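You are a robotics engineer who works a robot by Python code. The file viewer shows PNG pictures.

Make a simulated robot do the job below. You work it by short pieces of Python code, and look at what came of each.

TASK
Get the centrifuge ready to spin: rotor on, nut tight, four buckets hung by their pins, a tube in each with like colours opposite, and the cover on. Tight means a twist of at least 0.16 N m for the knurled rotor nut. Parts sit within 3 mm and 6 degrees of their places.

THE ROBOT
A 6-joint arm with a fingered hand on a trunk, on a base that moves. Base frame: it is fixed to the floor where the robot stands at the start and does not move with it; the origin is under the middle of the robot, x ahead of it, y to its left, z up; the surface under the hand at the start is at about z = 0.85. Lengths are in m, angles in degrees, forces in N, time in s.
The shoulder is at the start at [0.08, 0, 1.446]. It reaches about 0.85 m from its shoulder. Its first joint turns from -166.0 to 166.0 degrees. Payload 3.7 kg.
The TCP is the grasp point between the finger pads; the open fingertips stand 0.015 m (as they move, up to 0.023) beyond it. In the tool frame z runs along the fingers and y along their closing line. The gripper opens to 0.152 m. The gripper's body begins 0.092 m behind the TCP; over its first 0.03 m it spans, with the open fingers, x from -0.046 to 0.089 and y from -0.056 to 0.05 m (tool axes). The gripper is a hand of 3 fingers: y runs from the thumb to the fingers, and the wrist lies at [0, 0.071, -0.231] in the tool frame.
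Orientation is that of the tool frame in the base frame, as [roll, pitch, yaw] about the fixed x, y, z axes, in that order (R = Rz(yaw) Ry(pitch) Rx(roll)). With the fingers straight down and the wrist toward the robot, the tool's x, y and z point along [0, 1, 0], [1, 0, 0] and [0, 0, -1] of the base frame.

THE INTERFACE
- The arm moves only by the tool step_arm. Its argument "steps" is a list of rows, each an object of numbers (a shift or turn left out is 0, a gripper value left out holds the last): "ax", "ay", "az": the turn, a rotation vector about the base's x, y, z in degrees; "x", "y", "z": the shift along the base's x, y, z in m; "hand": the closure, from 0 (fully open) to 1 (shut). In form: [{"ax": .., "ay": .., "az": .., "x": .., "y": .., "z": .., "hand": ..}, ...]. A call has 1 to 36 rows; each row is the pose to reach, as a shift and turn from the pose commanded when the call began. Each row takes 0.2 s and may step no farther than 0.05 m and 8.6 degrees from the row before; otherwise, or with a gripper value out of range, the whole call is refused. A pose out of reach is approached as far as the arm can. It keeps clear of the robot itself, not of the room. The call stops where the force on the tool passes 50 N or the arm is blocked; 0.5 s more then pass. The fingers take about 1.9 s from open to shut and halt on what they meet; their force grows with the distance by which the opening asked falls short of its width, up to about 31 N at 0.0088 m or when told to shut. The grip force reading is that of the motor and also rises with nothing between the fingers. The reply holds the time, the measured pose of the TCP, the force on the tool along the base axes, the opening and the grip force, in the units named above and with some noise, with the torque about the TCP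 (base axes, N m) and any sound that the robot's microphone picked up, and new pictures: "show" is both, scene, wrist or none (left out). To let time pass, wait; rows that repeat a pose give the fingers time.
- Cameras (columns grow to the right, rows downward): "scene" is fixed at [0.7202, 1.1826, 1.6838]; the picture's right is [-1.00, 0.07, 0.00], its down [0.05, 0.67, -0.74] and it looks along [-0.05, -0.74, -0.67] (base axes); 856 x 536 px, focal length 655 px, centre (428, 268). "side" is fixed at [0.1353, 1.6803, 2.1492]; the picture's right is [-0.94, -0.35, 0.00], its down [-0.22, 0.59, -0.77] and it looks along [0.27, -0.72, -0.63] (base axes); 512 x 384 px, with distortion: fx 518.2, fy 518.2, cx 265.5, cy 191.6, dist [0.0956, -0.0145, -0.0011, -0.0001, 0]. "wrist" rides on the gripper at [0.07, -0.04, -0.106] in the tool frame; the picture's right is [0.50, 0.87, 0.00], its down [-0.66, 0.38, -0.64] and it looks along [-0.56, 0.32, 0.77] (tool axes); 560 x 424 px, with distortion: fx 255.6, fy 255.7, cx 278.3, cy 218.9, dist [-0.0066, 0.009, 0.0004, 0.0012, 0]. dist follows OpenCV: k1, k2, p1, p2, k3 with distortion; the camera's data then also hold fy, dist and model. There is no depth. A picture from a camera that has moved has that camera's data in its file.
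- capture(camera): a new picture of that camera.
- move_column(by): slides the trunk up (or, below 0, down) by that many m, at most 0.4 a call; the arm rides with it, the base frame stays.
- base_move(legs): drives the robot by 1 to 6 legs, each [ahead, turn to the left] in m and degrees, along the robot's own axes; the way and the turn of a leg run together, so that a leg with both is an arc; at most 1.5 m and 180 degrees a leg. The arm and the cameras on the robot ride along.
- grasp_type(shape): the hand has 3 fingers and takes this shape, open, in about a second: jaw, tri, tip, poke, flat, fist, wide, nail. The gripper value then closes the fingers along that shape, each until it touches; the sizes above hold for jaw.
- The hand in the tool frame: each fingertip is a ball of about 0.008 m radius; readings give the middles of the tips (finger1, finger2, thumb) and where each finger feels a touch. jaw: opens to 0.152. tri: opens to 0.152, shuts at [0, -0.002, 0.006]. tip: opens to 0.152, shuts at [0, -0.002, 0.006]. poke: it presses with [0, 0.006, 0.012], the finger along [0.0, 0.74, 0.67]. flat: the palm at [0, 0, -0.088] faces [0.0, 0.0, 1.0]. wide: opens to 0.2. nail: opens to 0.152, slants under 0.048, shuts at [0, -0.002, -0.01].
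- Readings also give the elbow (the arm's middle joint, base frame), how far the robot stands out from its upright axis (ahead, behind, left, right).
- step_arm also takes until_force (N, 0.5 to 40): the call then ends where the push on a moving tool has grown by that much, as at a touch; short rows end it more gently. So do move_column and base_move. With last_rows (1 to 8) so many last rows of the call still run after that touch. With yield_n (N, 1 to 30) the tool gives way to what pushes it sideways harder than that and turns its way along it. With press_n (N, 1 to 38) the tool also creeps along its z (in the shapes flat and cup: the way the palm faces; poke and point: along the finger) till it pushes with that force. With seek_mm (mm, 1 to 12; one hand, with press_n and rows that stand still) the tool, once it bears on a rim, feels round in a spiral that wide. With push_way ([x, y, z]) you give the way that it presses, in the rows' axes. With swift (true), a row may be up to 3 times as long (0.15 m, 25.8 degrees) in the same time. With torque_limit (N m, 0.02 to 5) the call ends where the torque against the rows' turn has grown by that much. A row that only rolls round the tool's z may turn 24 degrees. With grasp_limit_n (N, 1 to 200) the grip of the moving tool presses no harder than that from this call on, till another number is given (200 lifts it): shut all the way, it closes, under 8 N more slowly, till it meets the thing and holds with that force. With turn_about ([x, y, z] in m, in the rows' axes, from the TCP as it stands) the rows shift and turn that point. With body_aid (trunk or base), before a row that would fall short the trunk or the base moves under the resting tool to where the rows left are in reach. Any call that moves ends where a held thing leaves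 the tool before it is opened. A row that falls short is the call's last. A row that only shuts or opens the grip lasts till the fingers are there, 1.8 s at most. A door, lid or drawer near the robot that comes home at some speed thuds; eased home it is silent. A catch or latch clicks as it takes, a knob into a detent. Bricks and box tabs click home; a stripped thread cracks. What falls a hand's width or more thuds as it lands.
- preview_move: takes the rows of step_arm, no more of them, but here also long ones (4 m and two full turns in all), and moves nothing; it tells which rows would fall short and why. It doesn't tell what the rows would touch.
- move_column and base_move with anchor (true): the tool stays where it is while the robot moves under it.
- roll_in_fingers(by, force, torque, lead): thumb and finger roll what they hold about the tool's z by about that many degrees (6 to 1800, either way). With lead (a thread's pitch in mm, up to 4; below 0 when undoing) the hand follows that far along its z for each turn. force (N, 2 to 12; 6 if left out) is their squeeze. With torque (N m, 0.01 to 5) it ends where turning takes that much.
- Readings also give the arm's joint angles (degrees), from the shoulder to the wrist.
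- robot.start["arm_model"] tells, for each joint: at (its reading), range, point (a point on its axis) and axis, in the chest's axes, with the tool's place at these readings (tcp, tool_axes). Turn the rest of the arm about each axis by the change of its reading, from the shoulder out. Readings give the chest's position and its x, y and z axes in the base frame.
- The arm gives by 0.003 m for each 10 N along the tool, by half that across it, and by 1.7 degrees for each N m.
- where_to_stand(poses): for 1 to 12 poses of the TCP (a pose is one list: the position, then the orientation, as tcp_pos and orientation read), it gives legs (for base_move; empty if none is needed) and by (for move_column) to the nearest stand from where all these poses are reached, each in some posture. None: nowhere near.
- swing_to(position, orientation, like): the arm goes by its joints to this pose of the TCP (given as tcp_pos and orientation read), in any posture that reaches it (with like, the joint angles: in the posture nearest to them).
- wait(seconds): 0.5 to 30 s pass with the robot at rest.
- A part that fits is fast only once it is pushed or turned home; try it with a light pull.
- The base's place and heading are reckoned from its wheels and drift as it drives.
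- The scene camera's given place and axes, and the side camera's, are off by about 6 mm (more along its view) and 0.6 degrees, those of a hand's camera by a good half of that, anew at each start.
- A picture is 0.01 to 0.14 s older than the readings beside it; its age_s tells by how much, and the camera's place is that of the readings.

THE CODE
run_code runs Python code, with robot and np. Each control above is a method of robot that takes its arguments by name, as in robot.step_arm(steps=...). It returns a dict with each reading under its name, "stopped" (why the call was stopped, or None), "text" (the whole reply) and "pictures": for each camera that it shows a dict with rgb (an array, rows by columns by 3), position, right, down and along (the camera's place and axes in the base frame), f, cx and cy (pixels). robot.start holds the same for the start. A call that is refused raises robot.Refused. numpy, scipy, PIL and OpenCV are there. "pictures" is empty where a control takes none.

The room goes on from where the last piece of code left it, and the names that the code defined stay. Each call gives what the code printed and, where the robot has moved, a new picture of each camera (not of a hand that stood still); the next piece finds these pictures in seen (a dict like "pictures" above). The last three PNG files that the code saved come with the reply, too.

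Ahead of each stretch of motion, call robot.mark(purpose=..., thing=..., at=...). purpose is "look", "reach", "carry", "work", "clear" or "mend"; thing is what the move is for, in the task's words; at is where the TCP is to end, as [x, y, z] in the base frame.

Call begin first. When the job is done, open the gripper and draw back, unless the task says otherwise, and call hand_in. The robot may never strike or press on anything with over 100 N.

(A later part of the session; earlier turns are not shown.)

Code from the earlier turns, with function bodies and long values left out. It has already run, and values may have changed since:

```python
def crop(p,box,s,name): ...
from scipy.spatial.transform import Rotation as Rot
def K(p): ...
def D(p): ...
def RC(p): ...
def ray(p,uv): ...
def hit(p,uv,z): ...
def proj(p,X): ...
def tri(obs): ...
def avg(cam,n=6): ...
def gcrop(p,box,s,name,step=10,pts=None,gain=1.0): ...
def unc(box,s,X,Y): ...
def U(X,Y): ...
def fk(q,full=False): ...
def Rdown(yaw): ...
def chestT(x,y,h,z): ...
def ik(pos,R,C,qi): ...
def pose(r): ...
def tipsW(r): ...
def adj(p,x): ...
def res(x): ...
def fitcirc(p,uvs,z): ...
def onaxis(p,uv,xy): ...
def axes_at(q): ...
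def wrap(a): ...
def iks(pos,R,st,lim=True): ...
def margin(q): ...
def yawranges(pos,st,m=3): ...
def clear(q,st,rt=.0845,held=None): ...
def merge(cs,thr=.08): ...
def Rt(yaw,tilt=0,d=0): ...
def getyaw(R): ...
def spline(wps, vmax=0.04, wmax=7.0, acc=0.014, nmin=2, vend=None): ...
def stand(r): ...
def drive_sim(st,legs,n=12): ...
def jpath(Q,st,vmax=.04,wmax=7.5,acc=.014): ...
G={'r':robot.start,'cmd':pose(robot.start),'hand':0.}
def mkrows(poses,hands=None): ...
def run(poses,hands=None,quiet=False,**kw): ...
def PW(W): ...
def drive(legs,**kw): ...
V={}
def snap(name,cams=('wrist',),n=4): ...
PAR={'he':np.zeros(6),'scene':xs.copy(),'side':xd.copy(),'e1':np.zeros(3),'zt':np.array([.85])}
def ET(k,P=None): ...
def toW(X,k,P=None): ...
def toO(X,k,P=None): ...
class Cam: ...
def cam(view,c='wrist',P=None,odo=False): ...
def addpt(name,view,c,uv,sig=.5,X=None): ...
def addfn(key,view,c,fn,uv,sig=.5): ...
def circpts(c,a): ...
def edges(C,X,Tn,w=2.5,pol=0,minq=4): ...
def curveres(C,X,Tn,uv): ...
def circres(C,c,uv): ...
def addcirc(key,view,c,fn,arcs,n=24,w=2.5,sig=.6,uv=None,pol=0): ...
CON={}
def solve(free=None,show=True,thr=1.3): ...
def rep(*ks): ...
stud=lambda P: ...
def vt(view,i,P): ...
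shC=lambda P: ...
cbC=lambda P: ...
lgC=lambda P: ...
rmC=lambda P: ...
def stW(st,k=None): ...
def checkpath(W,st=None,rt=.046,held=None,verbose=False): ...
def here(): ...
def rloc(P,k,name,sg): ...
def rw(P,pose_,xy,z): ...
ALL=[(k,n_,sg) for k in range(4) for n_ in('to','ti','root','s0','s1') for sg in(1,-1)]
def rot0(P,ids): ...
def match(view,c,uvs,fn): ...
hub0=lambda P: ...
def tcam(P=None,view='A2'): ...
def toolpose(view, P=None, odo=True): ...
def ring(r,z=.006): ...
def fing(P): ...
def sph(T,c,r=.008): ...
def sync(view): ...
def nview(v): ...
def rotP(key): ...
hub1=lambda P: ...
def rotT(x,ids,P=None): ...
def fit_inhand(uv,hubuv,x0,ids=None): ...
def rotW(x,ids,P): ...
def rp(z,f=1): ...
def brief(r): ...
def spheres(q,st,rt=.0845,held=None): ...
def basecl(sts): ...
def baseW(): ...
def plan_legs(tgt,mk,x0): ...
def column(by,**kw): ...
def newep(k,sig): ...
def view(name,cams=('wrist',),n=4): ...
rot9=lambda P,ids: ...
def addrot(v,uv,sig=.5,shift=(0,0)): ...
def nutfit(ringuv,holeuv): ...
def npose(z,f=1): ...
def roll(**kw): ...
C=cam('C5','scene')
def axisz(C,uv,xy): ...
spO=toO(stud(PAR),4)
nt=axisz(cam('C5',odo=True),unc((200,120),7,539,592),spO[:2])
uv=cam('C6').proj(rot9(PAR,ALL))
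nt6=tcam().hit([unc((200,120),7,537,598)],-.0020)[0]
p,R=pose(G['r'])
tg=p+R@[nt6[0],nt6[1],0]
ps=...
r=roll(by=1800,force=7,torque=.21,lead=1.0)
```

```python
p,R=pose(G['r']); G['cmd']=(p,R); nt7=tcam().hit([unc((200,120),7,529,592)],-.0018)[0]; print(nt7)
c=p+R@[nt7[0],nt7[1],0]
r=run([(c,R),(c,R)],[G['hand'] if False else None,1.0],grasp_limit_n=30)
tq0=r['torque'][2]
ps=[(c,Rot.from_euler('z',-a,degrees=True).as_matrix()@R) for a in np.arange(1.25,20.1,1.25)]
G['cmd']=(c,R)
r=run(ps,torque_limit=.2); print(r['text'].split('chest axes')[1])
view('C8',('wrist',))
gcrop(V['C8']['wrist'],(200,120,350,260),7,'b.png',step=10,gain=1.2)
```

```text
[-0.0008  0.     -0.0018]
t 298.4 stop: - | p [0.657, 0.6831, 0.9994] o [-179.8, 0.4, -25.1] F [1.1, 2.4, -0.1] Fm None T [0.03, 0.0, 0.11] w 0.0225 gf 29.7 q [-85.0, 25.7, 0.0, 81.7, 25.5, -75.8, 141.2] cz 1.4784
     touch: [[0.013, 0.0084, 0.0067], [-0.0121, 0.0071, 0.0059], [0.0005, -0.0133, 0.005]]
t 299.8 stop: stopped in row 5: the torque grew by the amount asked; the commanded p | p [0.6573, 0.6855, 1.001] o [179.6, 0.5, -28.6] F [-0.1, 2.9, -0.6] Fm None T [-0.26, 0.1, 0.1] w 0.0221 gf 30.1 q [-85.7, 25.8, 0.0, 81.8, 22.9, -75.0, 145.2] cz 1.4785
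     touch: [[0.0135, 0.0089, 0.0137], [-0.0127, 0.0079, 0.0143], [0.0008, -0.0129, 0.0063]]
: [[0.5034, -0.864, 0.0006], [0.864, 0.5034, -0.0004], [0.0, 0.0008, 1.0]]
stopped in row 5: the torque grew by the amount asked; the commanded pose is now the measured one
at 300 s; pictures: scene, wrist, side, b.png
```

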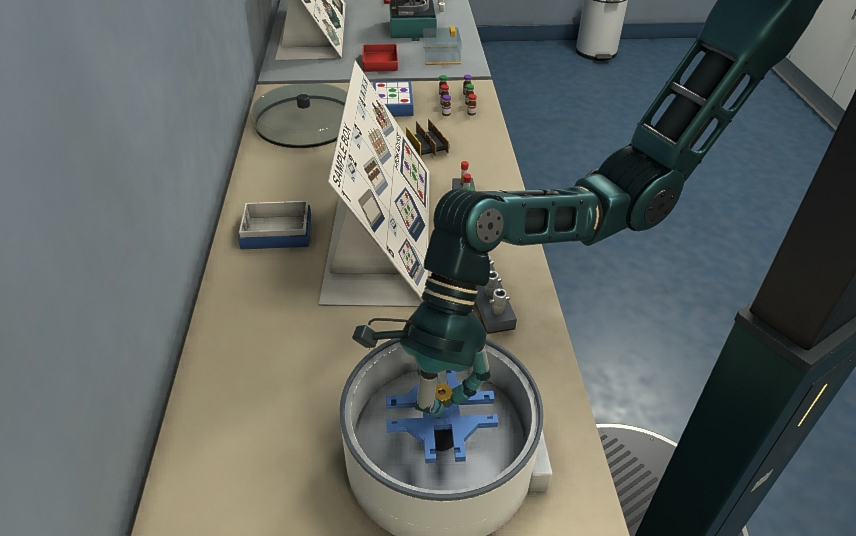

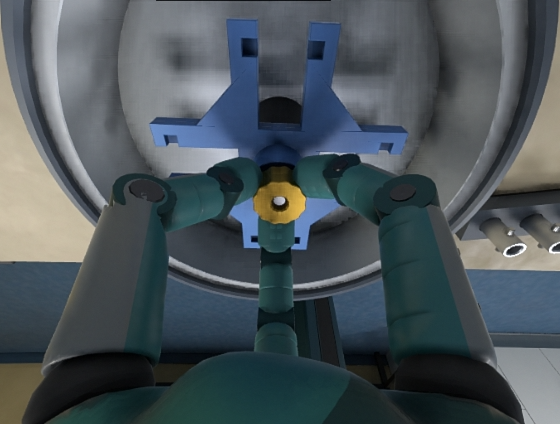

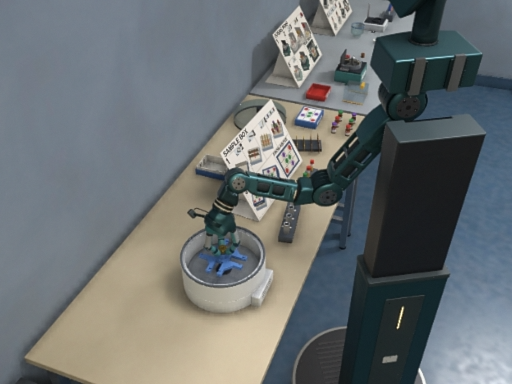

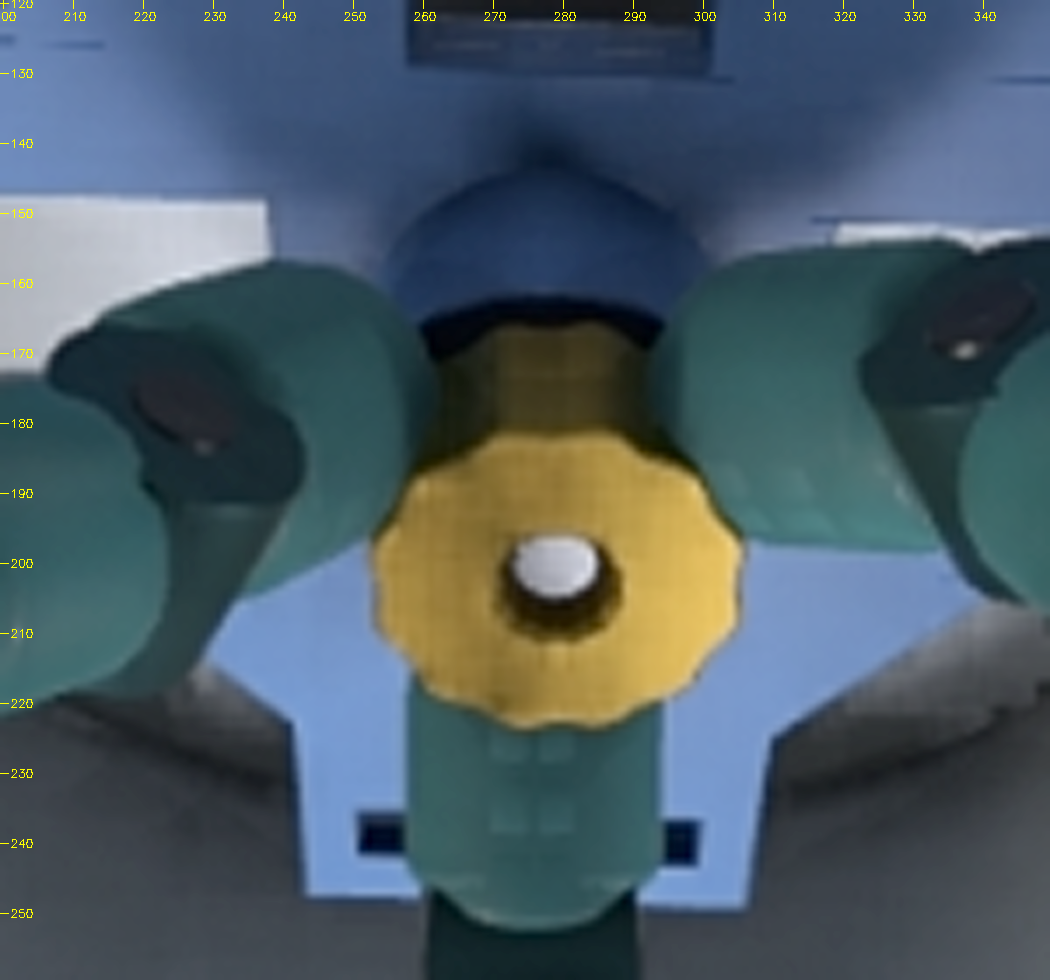

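```python
p,R=pose(G['r']); G['cmd']=(p,R); nt8=tcam().hit([unc((200,120),7,558,585)],-.0014)[0]; print(nt8)
c=p+R@[nt8[0],nt8[1],0]; c[2]=p[2]+.0025; R2=Rdown(-26)
r=run([(p,R),(c,R2),(c,R2),(c,R2)],[.79,.79,.79,1.0],grasp_limit_n=24)
view('C9',('wrist','scene'))
gcrop(V['C9']['wrist'],(200,120,350,260),7,'a.png',step=10,gain=1.2)
ang=0
for k in range(8):
    tz=r['torque'][2]
    if tz>=.21 or max(t[2] for t in r['touch'])>.011: break
    step=float(np.clip((.23-tz)/.06,1,3)); ps=[(c,Rdown(-26-ang-step*f)) for f in(.35,.7,1)]; ang+=step
    r=run(ps); print('   turned',ang)
view('C10',('wrist','scene'))
gcrop(V['C10']['wrist'],(200,120,350,260),7,'b.png',step=10,gain=1.2)
```

```text
[ 0.0005  0.0017 -0.0014]
t 302.8 stop: - | p [0.657, 0.6818, 1.0014] o [-179.6, 0.1, -25.9] F [0.3, 0.5, -0.8] Fm [0.13, 0.3, 0.43] T [0.07, 0.0, 0.05] w 0.0231 gf 24.0 q [-85.0, 25.3, 0.0, 82.9, 24.9, -76.0, 142.2] cz 1.4784
     touch: [[0.0117, 0.0058, 0.0051], [-0.012, 0.0061, 0.005], [-0.0002, -0.015, 0.0059]]
t 303.8 stop: - | p [0.6569, 0.6819, 1.0013] o [-179.3, 0.2, -28.9] F [-1.0, 0.3, 1.3] Fm None T [0.02, 0.01, 0.04] w 0.0231 gf 23.8 q [-85.4, 24.9, 0.0, 83.6, 23.1, -74.9, 145.3] cz 1.4785
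     touch: [[0.0123, 0.0056, 0.0052], [-0.0124, 0.0056, 0.0053], [0.0002, -0.0154, 0.0059]]
   turned 3.0
t 304.9 stop: - | p [0.6571, 0.6822, 1.0013] o [-179.2, 0.2, -31.7] F [-0.1, -1.3, 0.1] Fm None T [0.05, 0.0, 0.05] w 0.023 gf 24.1 q [-85.7, 24.5, 0.0, 84.1, 21.5, -73.9, 148.2] cz 1.4785
     touch: [[0.012, 0.0051, 0.0045], [-0.0111, 0.0073, 0.0046], [-0.0009, -0.015, 0.0059]]
   turned 6.0
t 306.0 stop: - | p [0.6571, 0.6823, 1.0021] o [-179.6, 0.2, -34.8] F [-0.8, 0.9, 0.3] Fm None T [0.02, 0.03, 0.14] w 0.023 gf 23.4 q [-86.2, 24.3, 0.0, 84.5, 19.2, -73.1, 151.6] cz 1.4785
     touch: [[0.0122, 0.0052, 0.0044], [-0.0111, 0.0078, 0.0055], [-0.001, -0.0138, 0.006]]
   turned 9.0
t 307.1 stop: - | p [0.657, 0.6822, 1.0024] o [-179.4, -0.2, -36.3] F [-0.1, 2.4, 0.3] Fm None T [0.01, 0.0, 0.15] w 0.0231 gf 24.0 q [-86.6, 23.9, 0.0, 85.3, 17.8, -72.5, 153.4] cz 1.4784
     touch: [[0.0118, 0.0056, 0.0054], [-0.0117, 0.0064, 0.0042], [-0.0008, -0.0142, 0.0057]]
   turned 10.5
t 308.3 stop: - | p [0.6569, 0.6821, 1.0023] o [-179.4, -0.1, -37.7] F [1.3, 1.7, -0.2] Fm None T [0.05, 0.0, 0.22] w 0.0231 gf 24.1 q [-86.7, 23.7, 0.0, 85.5, 17.0, -72.1, 154.8] cz 1.4785
     touch: [[0.0115, 0.0059, 0.0047], [-0.0112, 0.007, 0.0056], [0.001, -0.0134, 0.0057]]
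   turned 11.833333333333334
at 308 s; pictures: scene, wrist, side, a.png, b.png
```

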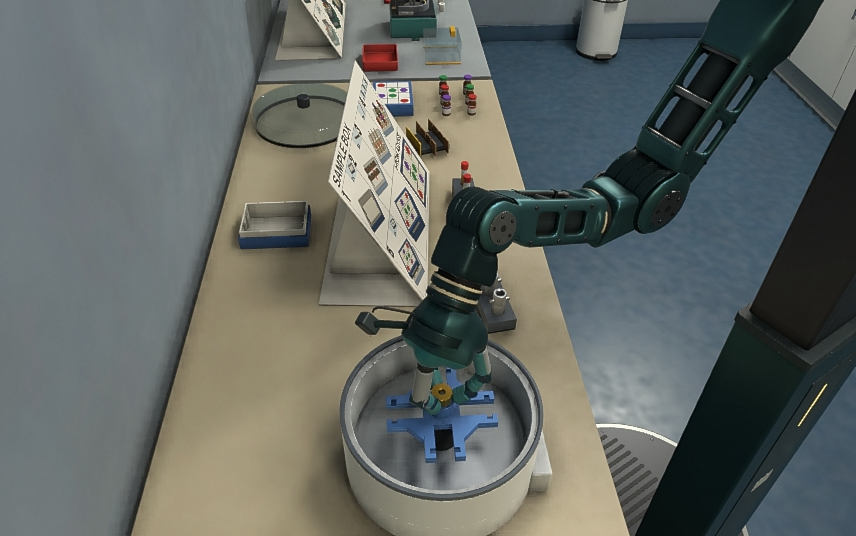

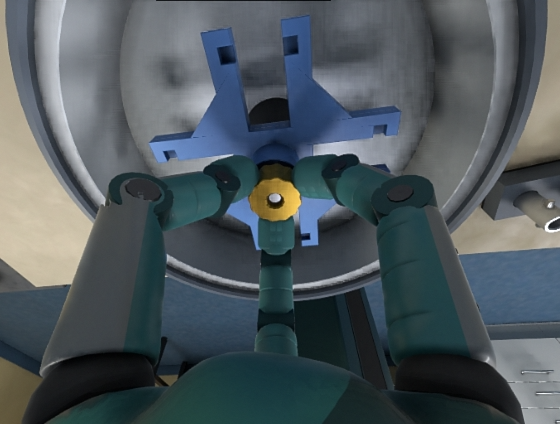

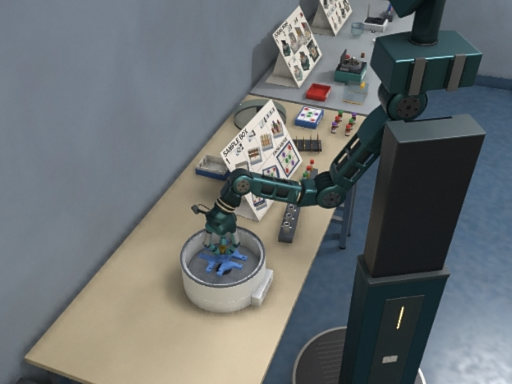

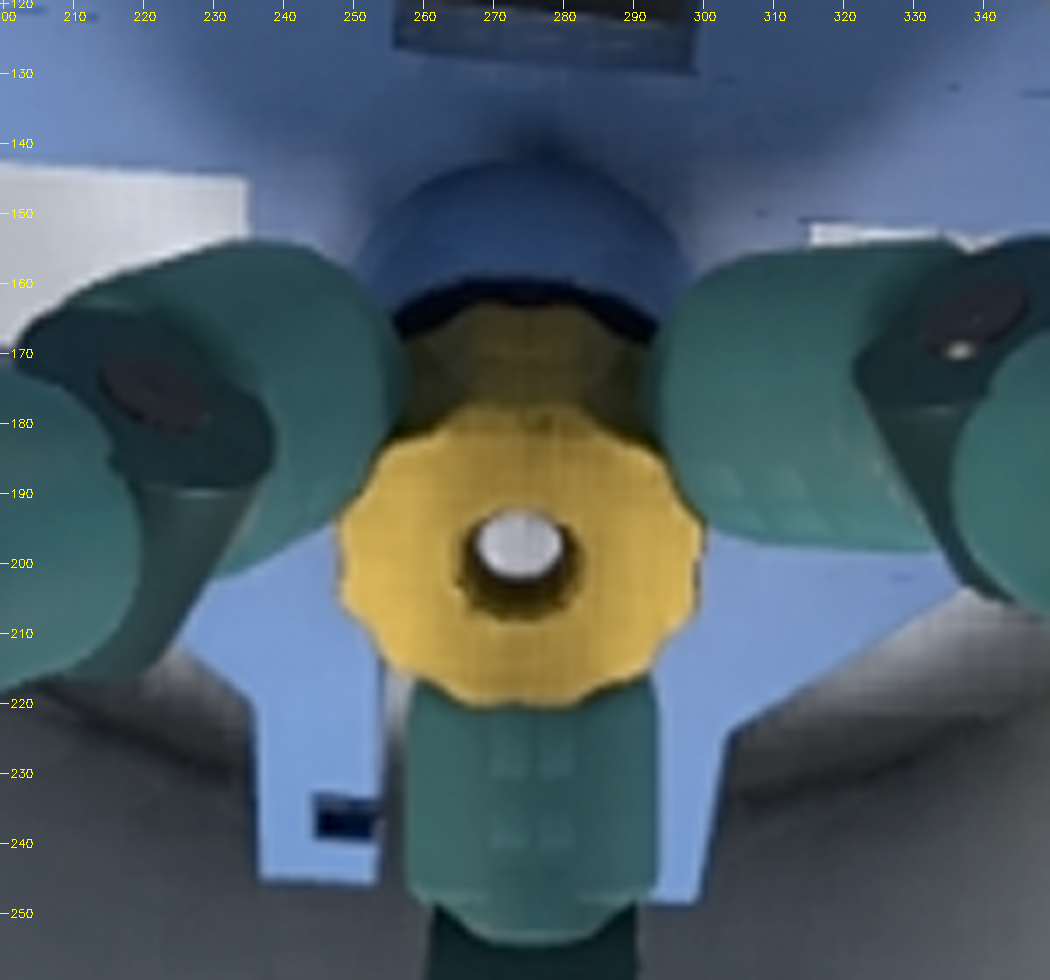

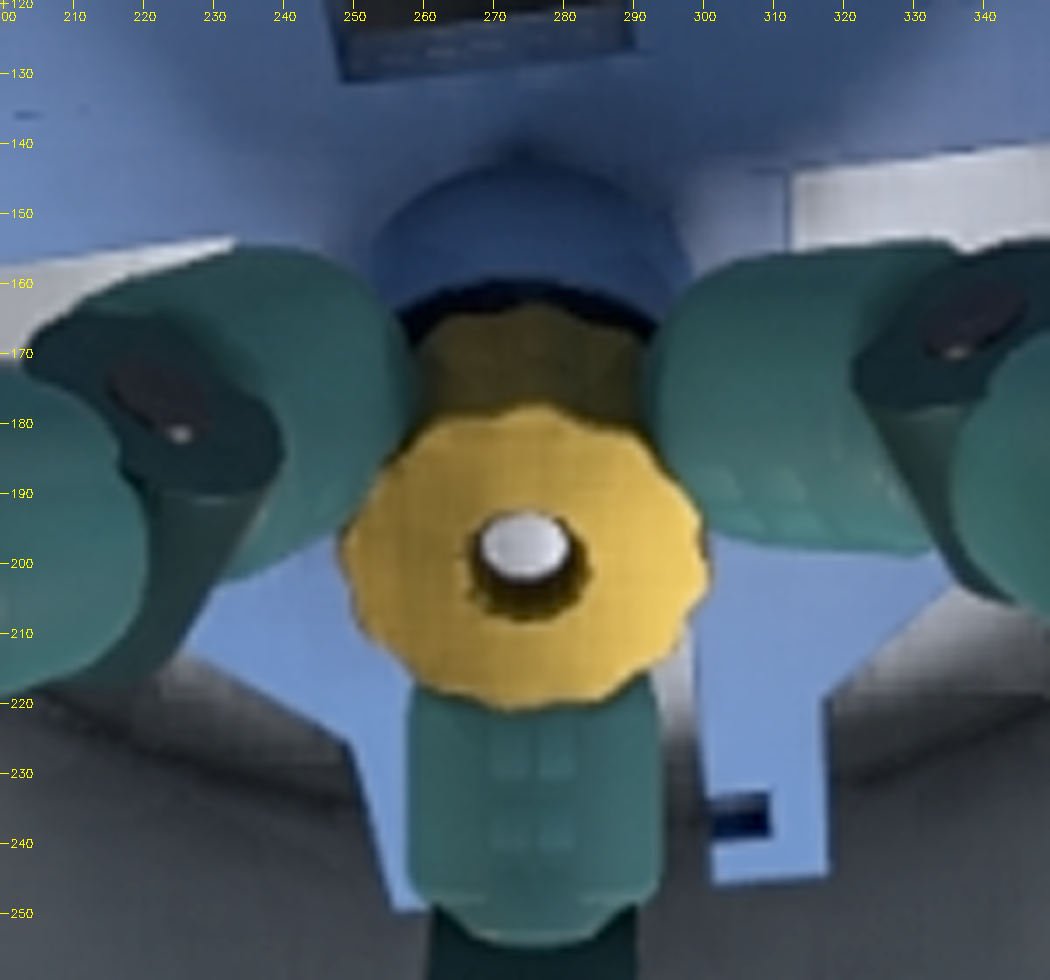

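```python
for i in range(2):
    r=robot.wait(seconds=.5); print(r['torque'],r['mean force'])
G['r']=r
gcrop(V['C1']['wrist'],(280,55,440,185),7,'a.png',step=10,gain=1.4)
gcrop(V['A6']['wrist'],(460,130,560,215),11,'b.png',step=10,gain=1.4)
gcrop(V['A9']['wrist'],(460,120,560,215),11,'c.png',step=10,gain=1.4)
```

```text
[0.02, 0.0, 0.15] [1.28, 2.01, -0.26]
[0.01, -0.04, 0.17] [2.11, 2.5, -0.03]
at 309 s; pictures: scene, wrist, side, a.png, b.png, c.png
```

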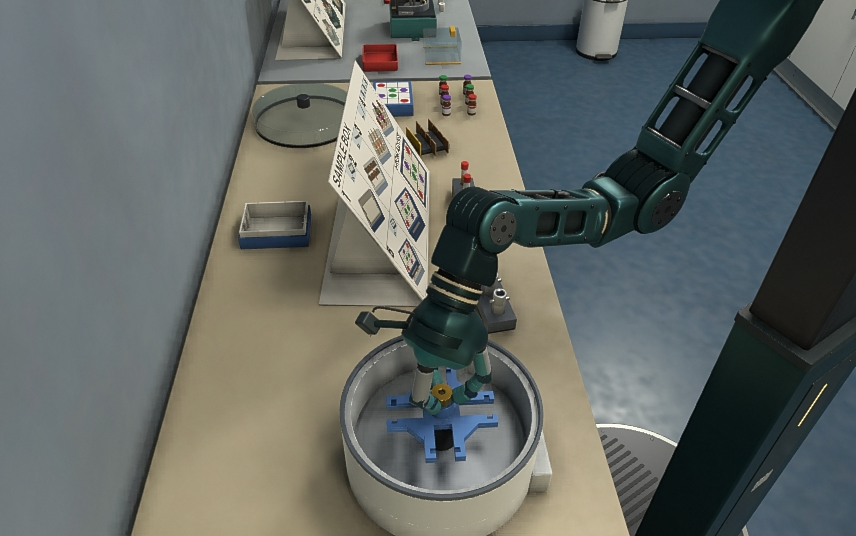

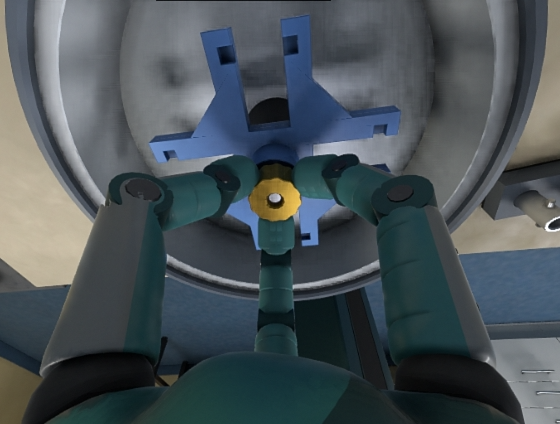

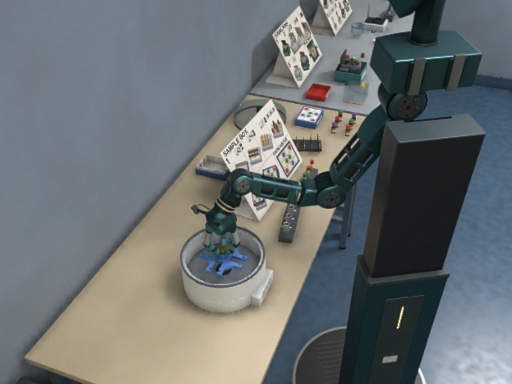

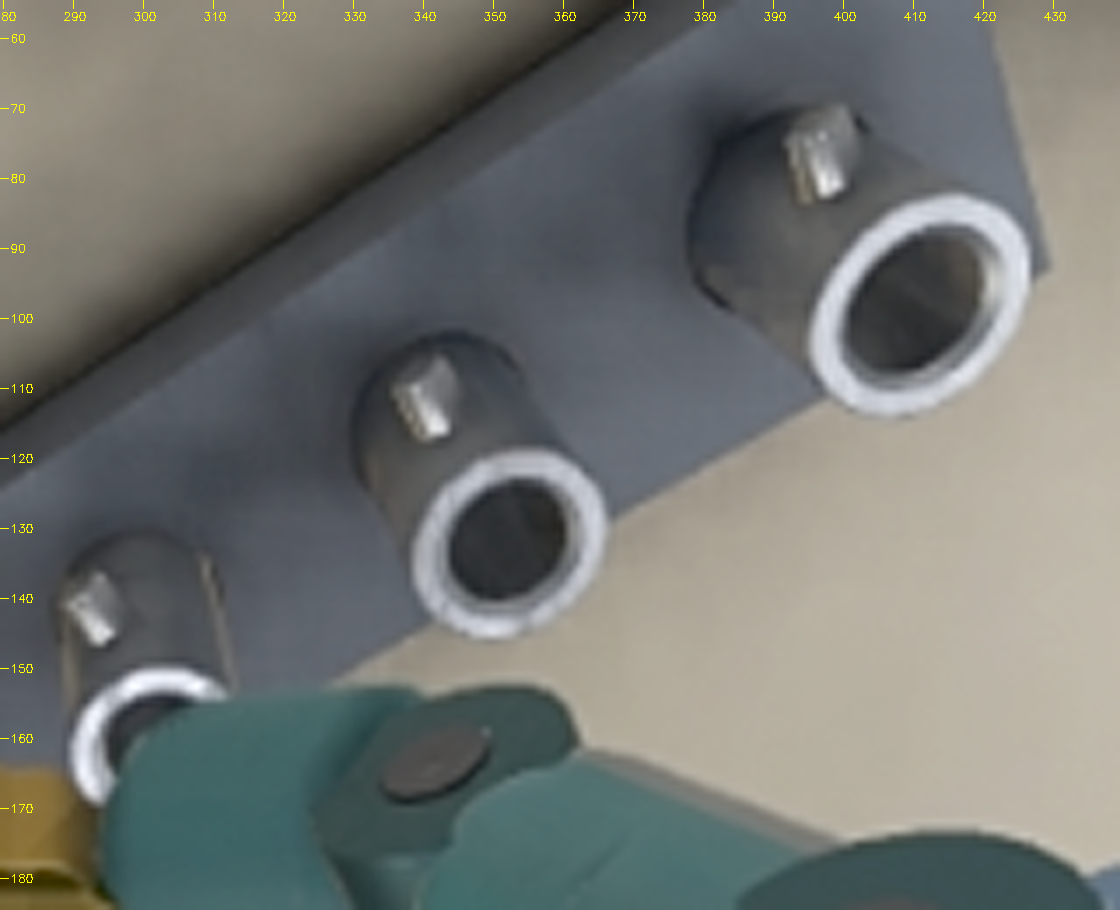

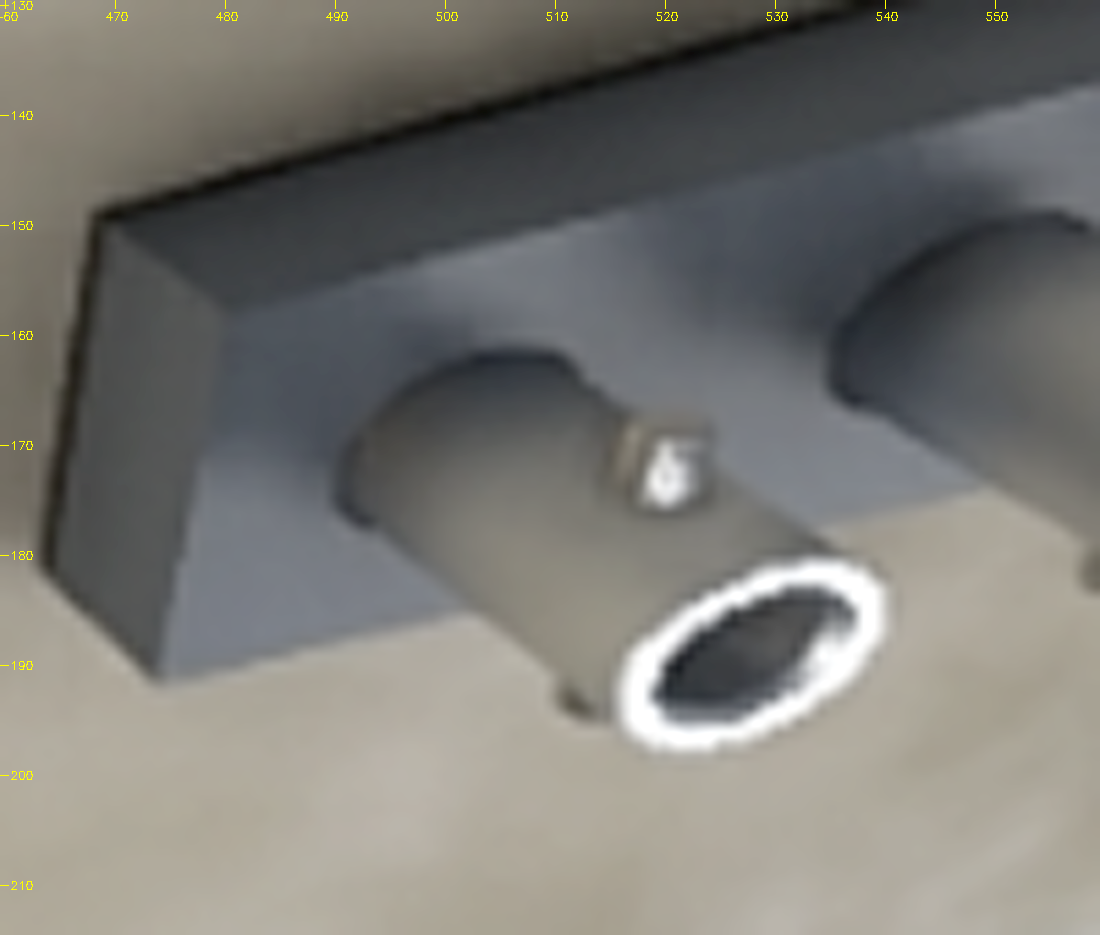

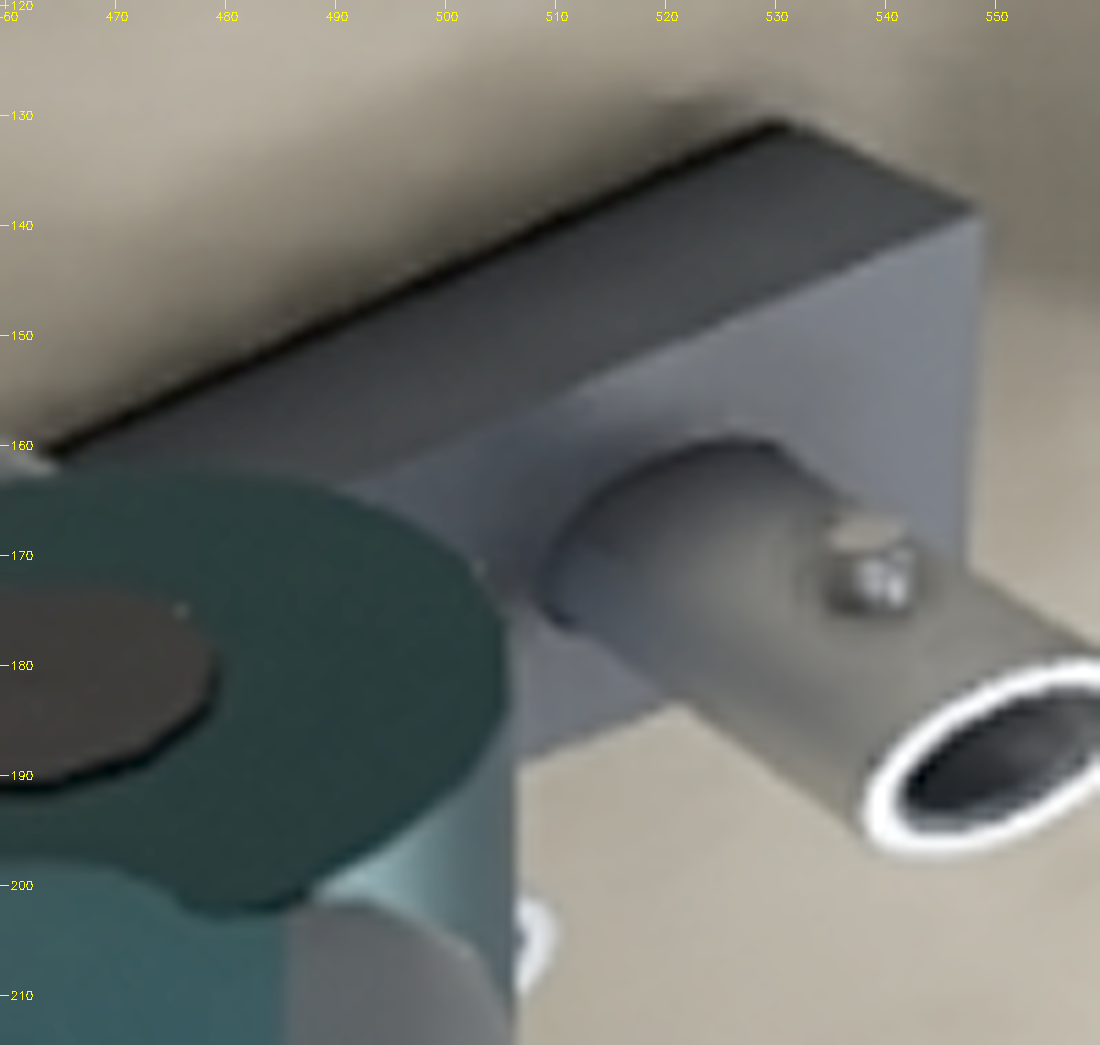

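```python
ps=[(c,Rdown(-26-ang-3*f)) for f in(.25,.5,.75,1)]; ang+=3
r=run(ps)
for i in range(2):
    r=robot.wait(seconds=.5); print(r['torque'],r['mean force'],r['touch'])
G['r']=r; view('C11',('wrist','scene'))
gcrop(V['C11']['wrist'],(200,120,350,260),7,'b.png',step=10,gain=1.2)
gcrop(V['C11']['wrist'],(130,0,430,280),4,'a.png',step=20,gain=1.2)
```

```text
t 310.7 stop: - | p [0.6571, 0.6822, 1.0023] o [-179.4, 0.0, -40.6] F [-0.1, 1.5, 0.4] Fm None T [0.05, 0.0, 0.22] w 0.0231 gf 23.8 q [-87.1, 23.6, 0.0, 85.7, 14.9, -71.4, 158.2] cz 1.4785
     touch: [[0.0114, 0.0054, 0.0044], [-0.0112, 0.008, 0.0049], [0.0008, -0.0141, 0.0055]]
[0.04, 0.02, 0.22] [-0.81, 2.2, -0.1] [[0.0109, 0.0057, 0.0043], [-0.0108, 0.0075, 0.0047], [0.0001, -0.0146, 0.0061]]
[0.02, 0.02, 0.27] [-1.32, 1.51, -0.12] [[0.0108, 0.0062, 0.0059], [-0.0106, 0.0077, 0.006], [0.0002, -0.014, 0.0056]]
at 312 s; pictures: scene, wrist, side, b.png, a.png
```

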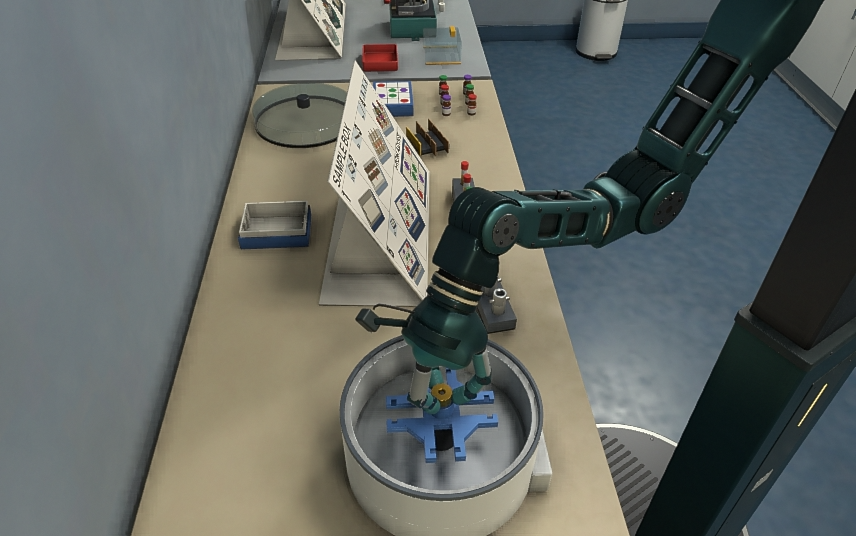

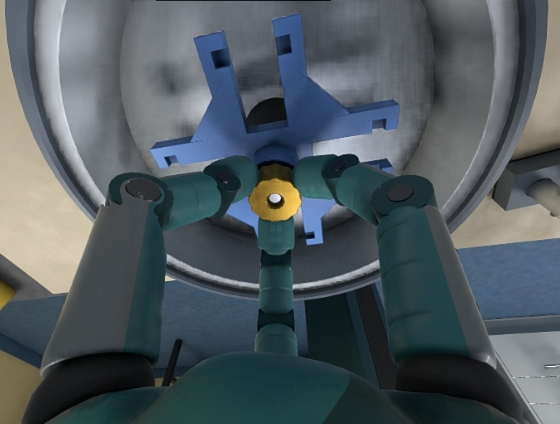

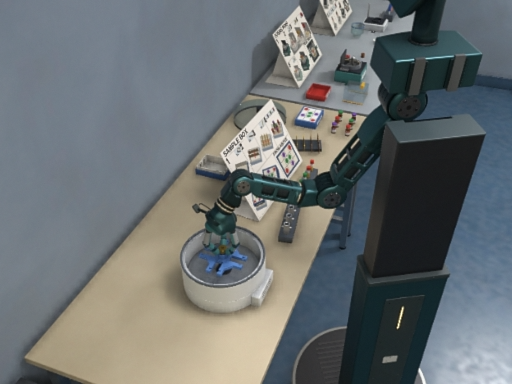

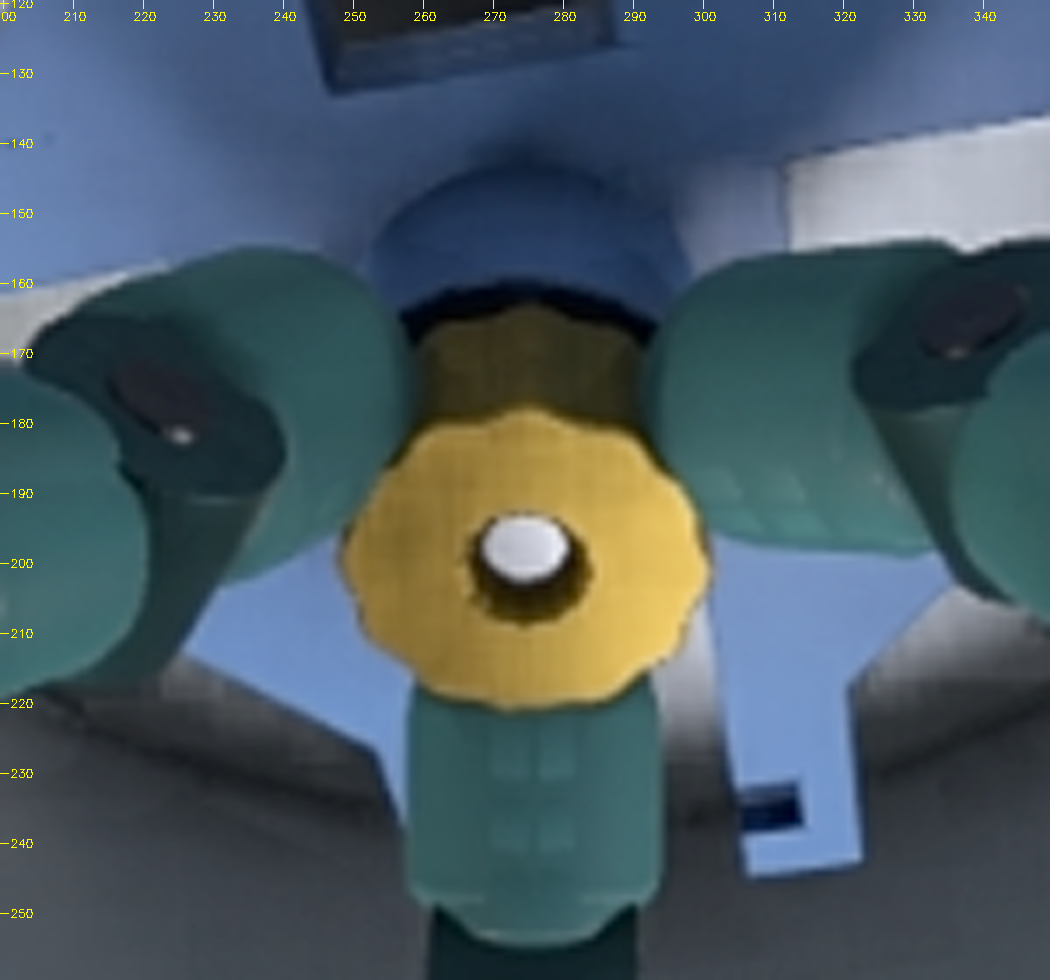

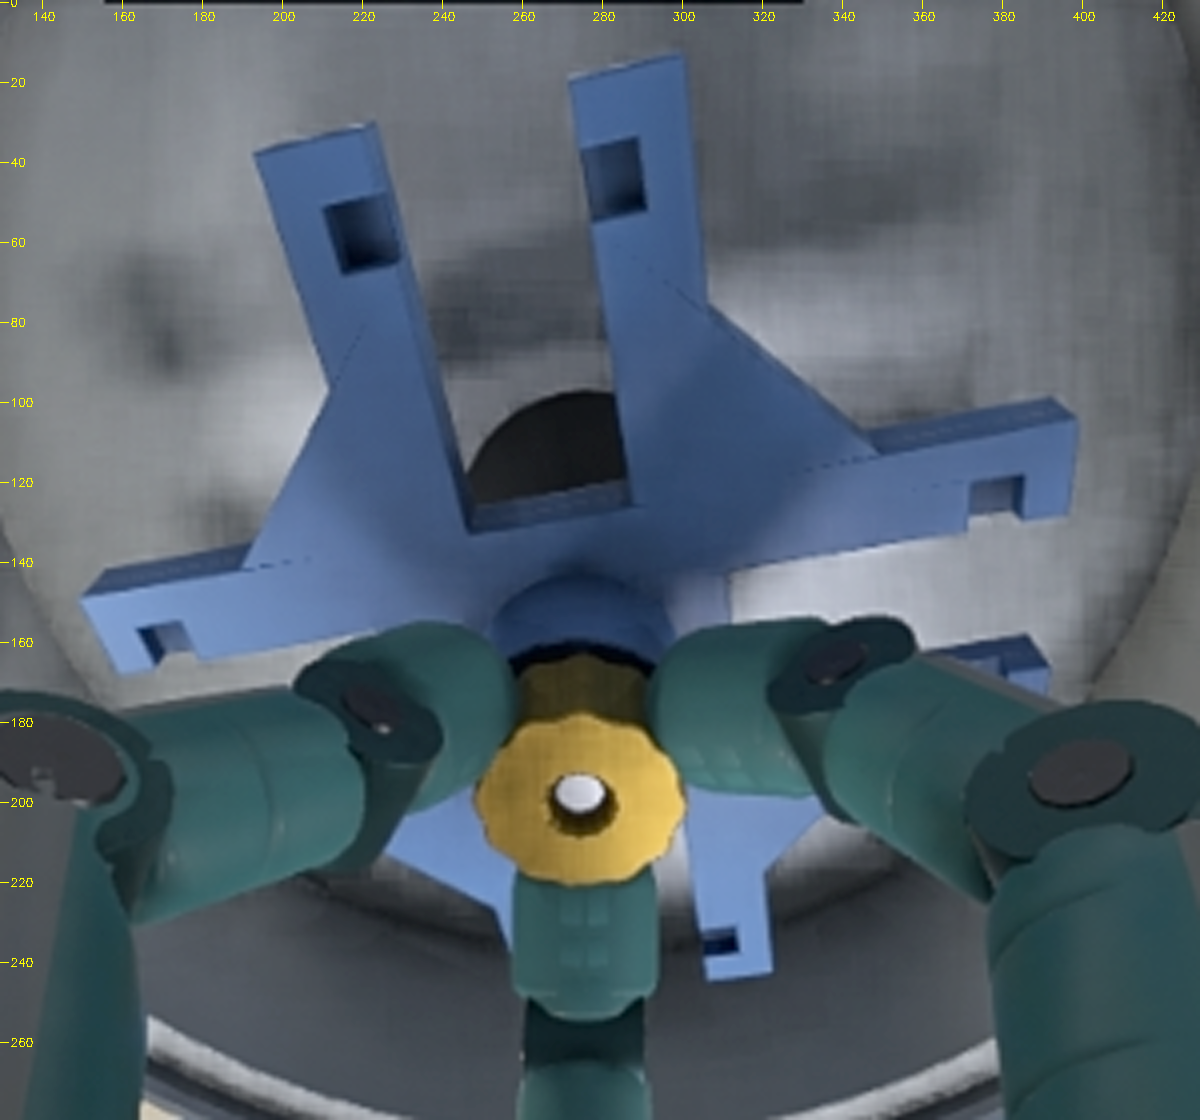

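```python
PAR['rF']=PAR['r9'].copy(); PAR['rF'][5]-=.03
CON['rF']=lambda P:np.r_[(P['rF'][:2]-P['sp'])/.0003,(P['rF'][2]-P['r8'][2])/.0003,P['rF'][3:5]/.003]
rotF=lambda P,ids:rotW(P['rF'],ids,P)
def addrotF(v,uv,sig=.5,shift=(0,0),c='wrist'):
    ids=match(v,c,uv+shift,rotF); assert len(set(ids))==len(ids),ids
    addfn('rot',v,c,lambda P:rotF(P,ids),uv,sig)
uv=np.array([unc((130,0),4,*t) for t in[(254,155),(362,130),(322,205),(341,275),(569,81),(683,56),(640,137),(648,209),(467,534),(636,504),(79,602),(118,676),(137,628),(1079,417),(1070,515),(970,483),(1025,474),(731,573),(708,982),(773,972),(737,927),(739,952)]])
addrotF('C11',uv)
PAR['bk']=np.array([.011,.0175,.018]); PAR['bphi']=np.radians([8.,8,8,8])   # outer radius, pin depth, pin reach
def pinend(P,i,sg,f=None):
    L=P['bk'][2] if f is None else P['bk'][0]; a=P['bphi'][i]; return P['b%d'%(i+1)]+np.array([sg*L*np.cos(a),sg*L*np.sin(a),-P['bk'][1]])
for i,(a,b) in enumerate([((175,238),(361,212)),((249,404),(438,371)),((324,579),(513,545)),((402,765),(595,728))]):
    addfn('pin%d'%i,'start','scene',lambda P,i=i:np.array([pinend(P,i,1),pinend(P,i,-1)]),np.array([unc((450,225),10,*a),unc((450,225),10,*b)]),.5)
for i,(a,b) in enumerate([((815,122),(825,180)),((418,372),(430,420)),((87,588),(103,628))]):
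    addfn('pin%d'%i,'C1','wrist',lambda P,i=i:np.array([pinend(P,i,1),pinend(P,i,1,0)]),np.array([unc((280,55),7,*a),unc((280,55),7,*b)]),.7)
addfn('pin3','A6','wrist',lambda P:pinend(P,3,1),unc((460,130),11,660,430),1.); addfn('pin0','A9','wrist',lambda P:pinend(P,0,1),unc((460,120),11,866,531),.7)
bC=lambda i:(lambda P:np.r_[P['b%d'%i],P['bk'][0]])
addcirc('b1','C1','wrist',bC(1),None,uv=[unc((280,55),7,*t) for t in[(950,193),(1031,270),(890,417),(808,340),(860,232),(985,372),(1010,213),(830,397)]])
addcirc('b2','C1','wrist',bC(2),None,uv=[unc((280,55),7,*t) for t in[(525,450),(609,528),(493,638),(412,560),(450,478),(570,608),(585,472),(433,614)]])
addcirc('b1','A9','wrist',bC(1),None,uv=[unc((460,120),11,*t) for t in[(863,812),(935,855),(1085,659),(950,709),(1050,828)]])
CON['bphi']=lambda P:(P['bphi']-np.radians(8.6))/.05
solve(['rF','n_C11','bk','bphi','b1','b2','b3','b4','n_A9','n_C1','e4'],thr=1.6); rep('rF','bk','b1','b2','b3','b4','e4'); print(np.degrees(PAR['bphi']),np.degrees(G['sd']['bphi']),np.degrees(PAR['rF'][5]))
C=cam('C1'); print('inner r',np.linalg.norm(np.diff(C.hit([unc((280,55),7,447,552),unc((280,55),7,573,525)],.917),axis=0))/2, 'pin dia',np.linalg.norm(np.diff(C.hit([unc((280,55),7,398,402),unc((280,55),7,455,388)],.90),axis=0)))
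print('rack top z',axisz(cam('start','scene'),(488,323.3),cam('start','scene').hit([(487.5,332.8)],.8514)[0][:2]))
# finger joints from the hand camera
T=tcam()
def onside(uv,ang,off):
    n=np.array([-np.sin(np.radians(ang)),np.cos(np.radians(ang)),0]); d=T.dirs([uv])[0]; t=(off-T.o@n)/(d@n); X=T.o+t*d; return np.hypot(*(X[:2]-off*n[:2])).round(4),X[2].round(4)
for nm,a,b in[('nut',(342,163),(404,190.5)),('open .058',(380,147),(446,185))]: print(nm,'finger1 DIP',onside(a,30,-.0105),'PIP',onside(b,30,-.0115))
print('thumb DIP',onside((226,177),270,.0105),'PIP',onside((146,190),270,.0115))
```

```text
cost 188.1 n 1269
  high ('hub', 'A3', 'wrist') 2.33 [3.3 0.3]
rF [ 0.6565  0.6704  0.9662  0.0018  0.0017 -0.0114] +- [0.0003 0.0003 0.0003 0.0026 0.0026 0.002 ]
bk [0.011  0.0157 0.0174] +- [0.0001 0.0004 0.0003]
b1 [0.5529 0.2737 0.9175] +- [0.0003 0.0004 0.0005]
b2 [0.5462 0.3189 0.9175] +- [0.0003 0.0004 0.0005]
b3 [0.5394 0.3645 0.9175] +- [0.0004 0.0005 0.0005]
b4 [0.5322 0.4104 0.9175] +- [0.0005 0.0006 0.0005]
e4 [-0.0014 -0.0129 -0.0077] +- [0.0001 0.     0.0007]
[ 9.2252  9.5461  8.6274 11.211 ] [1.1869 1.4271 1.7497 1.8757] -0.6544337062101204
inner r 0.007055963275904235 pin dia 0.006629958633006534
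rack top z [0.5537 0.4392 0.8749]
nut finger1 DIP (np.float64(0.0377), np.float64(-0.0116)) PIP (np.float64(0.0514), np.float64(-0.0431))
open .058 finger1 DIP (np.float64(0.0531), np.float64(-0.0129)) PIP (np.float64(0.061), np.float64(-0.0475))
thumb DIP (np.float64(0.0296), np.float64(-0.016)) PIP (np.float64(0.0514), np.float64(-0.043))
at 312 s; pictures: none, as the robot has not moved
```

```python
def fingerpts(rt):
    P=[]
    J=np.array([[rt,.006],[rt+.0185-.2*(rt-.019),-.012],[.0514+.5*(rt-.019),-.044],[.04,-.1]])
    for a in(30,150,270):
        u=np.array([np.cos(np.radians(a)),np.sin(np.radians(a)),0]); n=np.array([-u[1],u[0],0])
        for j in range(3):
            for t in np.linspace(0,1,8):
                q=J[j]*(1-t)+J[j+1]*t
                for o in(-.003,.003): P.append(u*q[0]+n*o+[0,0,q[1]])
    return np.array(P)
def cyl(P,c,r): return (np.hypot(np.maximum(np.hypot(P[:,0]-c[0],P[:,1]-c[1])-r,0),np.maximum(P[:,2]-c[2],0))-.0083).min()
def fork(k,P=None):
    P=P or PAR; x=P['rF']; a=x[5]+k*np.pi/2; s=(P['rd'][4]+P['rd'][5])/2; return np.array([x[0]+s*np.cos(a),x[1]+s*np.sin(a),x[2]])
stC=stW(stand(G['r'])); print(stC)
FP=fingerpts(.0245); FC=fingerpts(.017); Bs=[PAR['b%d'%i] for i in(1,2,3,4)]
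def mg(p,y):
    s_=iks(p,Rdown(y),stC,False); return round(min(margin(s_[0]),s_[0][3]-18)) if s_ else -99
for k,nm in enumerate('ENWS'):
    print(nm)
    f=fork(k); dy=np.degrees(PAR['rF'][5])-9.3+(90 if k%2==0 else 0)
    for yp in (range(-100,-60,5) if k%2==0 else range(-45,0,5)):
        Pw=FP@Rdown(yp+dy).T+[f[0],f[1],.981]; cn=cyl(Pw,[*PAR['sp'],1.0015],.0145)
        Pb=FP@Rdown(yp).T+Bs[1]+[0,0,.0015]
        Pc=FC@Rdown(yp).T+[0,0,.0015]; u=np.array([np.cos(.162),np.sin(.162),0]); pin=min(np.linalg.norm(Pc-(u*s_+[0,0,-.0157]),axis=1).min() for s_ in(-.017,-.014,.014,.017))-.0083-.003
        print('  pick',yp,'place',round(yp+dy),'nut %.4f'%cn,'nb-y %.4f nb+y %.4f pin %.4f'%(cyl(Pb,Bs[0],.011),cyl(Pb,Bs[2],.011),pin),'joint place',mg([f[0],f[1],.98],yp+dy),mg([f[0],f[1],1.06],yp+dy),'pick b1..4',[min(mg(b+[0,0,.001],yp),mg(b+[0,0,.045],yp)) for b in Bs])
```

```text
(np.float64(0.18787925974997385), np.float64(0.4910177406767745), np.float64(-60.143791899444835), 1.4785)
E
  pick -100 place -20 nut -0.0049 nb-y 0.0120 nb+y -0.0035 pin 0.0002 joint place 37 33 pick b1..4 [10, 2, -8, 2]
  pick -95 place -15 nut -0.0028 nb-y 0.0094 nb+y -0.0025 pin -0.0000 joint place 35 31 pick b1..4 [16, 8, -1, -4]
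  pick -90 place -10 nut 0.0001 nb-y 0.0068 nb+y -0.0009 pin -0.0001 joint place 32 29 pick b1..4 [21, 14, 5, -5]
  pick -85 place -5 nut 0.0034 nb-y 0.0042 nb+y 0.0011 pin 0.0000 joint place 29 27 pick b1..4 [27, 20, 11, 1]
  pick -80 place 0 nut 0.0071 nb-y 0.0018 nb+y 0.0035 pin 0.0002 joint place 26 25 pick b1..4 [32, 25, 17, 8]
  pick -75 place 5 nut 0.0109 nb-y -0.0004 nb+y 0.0060 pin -0.0000 joint place 21 23 pick b1..4 [34, 31, 23, 14]
  pick -70 place 10 nut 0.0148 nb-y -0.0022 nb+y 0.0087 pin -0.0001 joint place 16 21 pick b1..4 [31, 34, 29, 20]
  pick -65 place 15 nut 0.0187 nb-y -0.0034 nb+y 0.0112 pin 0.0000 joint place 9 19 pick b1..4 [28, 31, 32, 25]
N
  pick -45 place -55 nut -0.0062 nb-y -0.0041 nb+y 0.0147 pin 0.0007 joint place -7 -7 pick b1..4 [17, 20, 23, 28]
  pick -40 place -50 nut -0.0051 nb-y -0.0037 nb+y 0.0122 pin 0.0002 joint place -3 -4 pick b1..4 [14, 17, 20, 25]
  pick -35 place -45 nut -0.0030 nb-y -0.0027 nb+y 0.0097 pin -0.0000 joint place 4 2 pick b1..4 [11, 14, 17, 22]
  pick -30 place -40 nut -0.0001 nb-y -0.0011 nb+y 0.0070 pin -0.0001 joint place 10 7 pick b1..4 [8, 11, 14, 19]
  pick -25 place -35 nut 0.0033 nb-y 0.0009 nb+y 0.0044 pin 0.0000 joint place 16 12 pick b1..4 [5, 8, 11, 16]
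  pick -20 place -30 nut 0.0069 nb-y 0.0033 nb+y 0.0020 pin 0.0002 joint place 23 17 pick b1..4 [3, 5, 8, 13]
  pick -15 place -25 nut 0.0107 nb-y 0.0058 nb+y -0.0002 pin -0.0000 joint place 29 22 pick b1..4 [0, 2, 5, 10]
  pick -10 place -20 nut 0.0147 nb-y 0.0085 nb+y -0.0019 pin -0.0001 joint place 34 27 pick b1..4 [-3, -1, 2, 7]
  pick -5 place -15 nut 0.0185 nb-y 0.0110 nb+y -0.0032 pin 0.0000 joint place 40 32 pick b1..4 [-5, -3, 0, 4]
W
  pick -100 place -20 nut 0.0212 nb-y 0.0120 nb+y -0.0035 pin 0.0002 joint place 32 23 pick b1..4 [10, 2, -8, 2]
  pick -95 place -15 nut 0.0175 nb-y 0.0094 nb+y -0.0025 pin -0.0000 joint place 35 21 pick b1..4 [16, 8, -1, -4]
  pick -90 place -10 nut 0.0136 nb-y 0.0068 nb+y -0.0009 pin -0.0001 joint place 33 19 pick b1..4 [21, 14, 5, -5]
  pick -85 place -5 nut 0.0097 nb-y 0.0042 nb+y 0.0011 pin 0.0000 joint place 30 17 pick b1..4 [27, 20, 11, 1]
  pick -80 place 0 nut 0.0059 nb-y 0.0018 nb+y 0.0035 pin 0.0002 joint place 28 15 pick b1..4 [32, 25, 17, 8]
  pick -75 place 5 nut 0.0023 nb-y -0.0004 nb+y 0.0060 pin -0.0000 joint place 25 13 pick b1..4 [34, 31, 23, 14]
  pick -70 place 10 nut -0.0009 nb-y -0.0022 nb+y 0.0087 pin -0.0001 joint place 23 10 pick b1..4 [31, 34, 29, 20]
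  pick -65 place 15 nut -0.0036 nb-y -0.0034 nb+y 0.0112 pin 0.0000 joint place 20 8 pick b1..4 [28, 31, 32, 25]
S
  pick -45 place -55 nut 0.0247 nb-y -0.0041 nb+y 0.0147 pin 0.0007 joint place 6 3 pick b1..4 [17, 20, 23, 28]
  pick -40 place -50 nut 0.0214 nb-y -0.0037 nb+y 0.0122 pin 0.0002 joint place 12 8 pick b1..4 [14, 17, 20, 25]
  pick -35 place -45 nut 0.0177 nb-y -0.0027 nb+y 0.0097 pin -0.0000 joint place 17 13 pick b1..4 [11, 14, 17, 22]
  pick -30 place -40 nut 0.0137 nb-y -0.0011 nb+y 0.0070 pin -0.0001 joint place 23 18 pick b1..4 [8, 11, 14, 19]
  pick -25 place -35 nut 0.0098 nb-y 0.0009 nb+y 0.0044 pin 0.0000 joint place 28 22 pick b1..4 [5, 8, 11, 16]
  pick -20 place -30 nut 0.0060 nb-y 0.0033 nb+y 0.0020 pin 0.0002 joint place 34 25 pick b1..4 [3, 5, 8, 13]
  pick -15 place -25 nut 0.0025 nb-y 0.0058 nb+y -0.0002 pin -0.0000 joint place 37 23 pick b1..4 [0, 2, 5, 10]
  pick -10 place -20 nut -0.0008 nb-y 0.0085 nb+y -0.0019 pin -0.0001 joint place 35 21 pick b1..4 [-3, -1, 2, 7]
  pick -5 place -15 nut -0.0035 nb-y 0.0110 nb+y -0.0032 pin 0.0000 joint place 32 19 pick b1..4 [-5, -3, 0, 4]
at 312 s; pictures: none, as the robot has not moved
```

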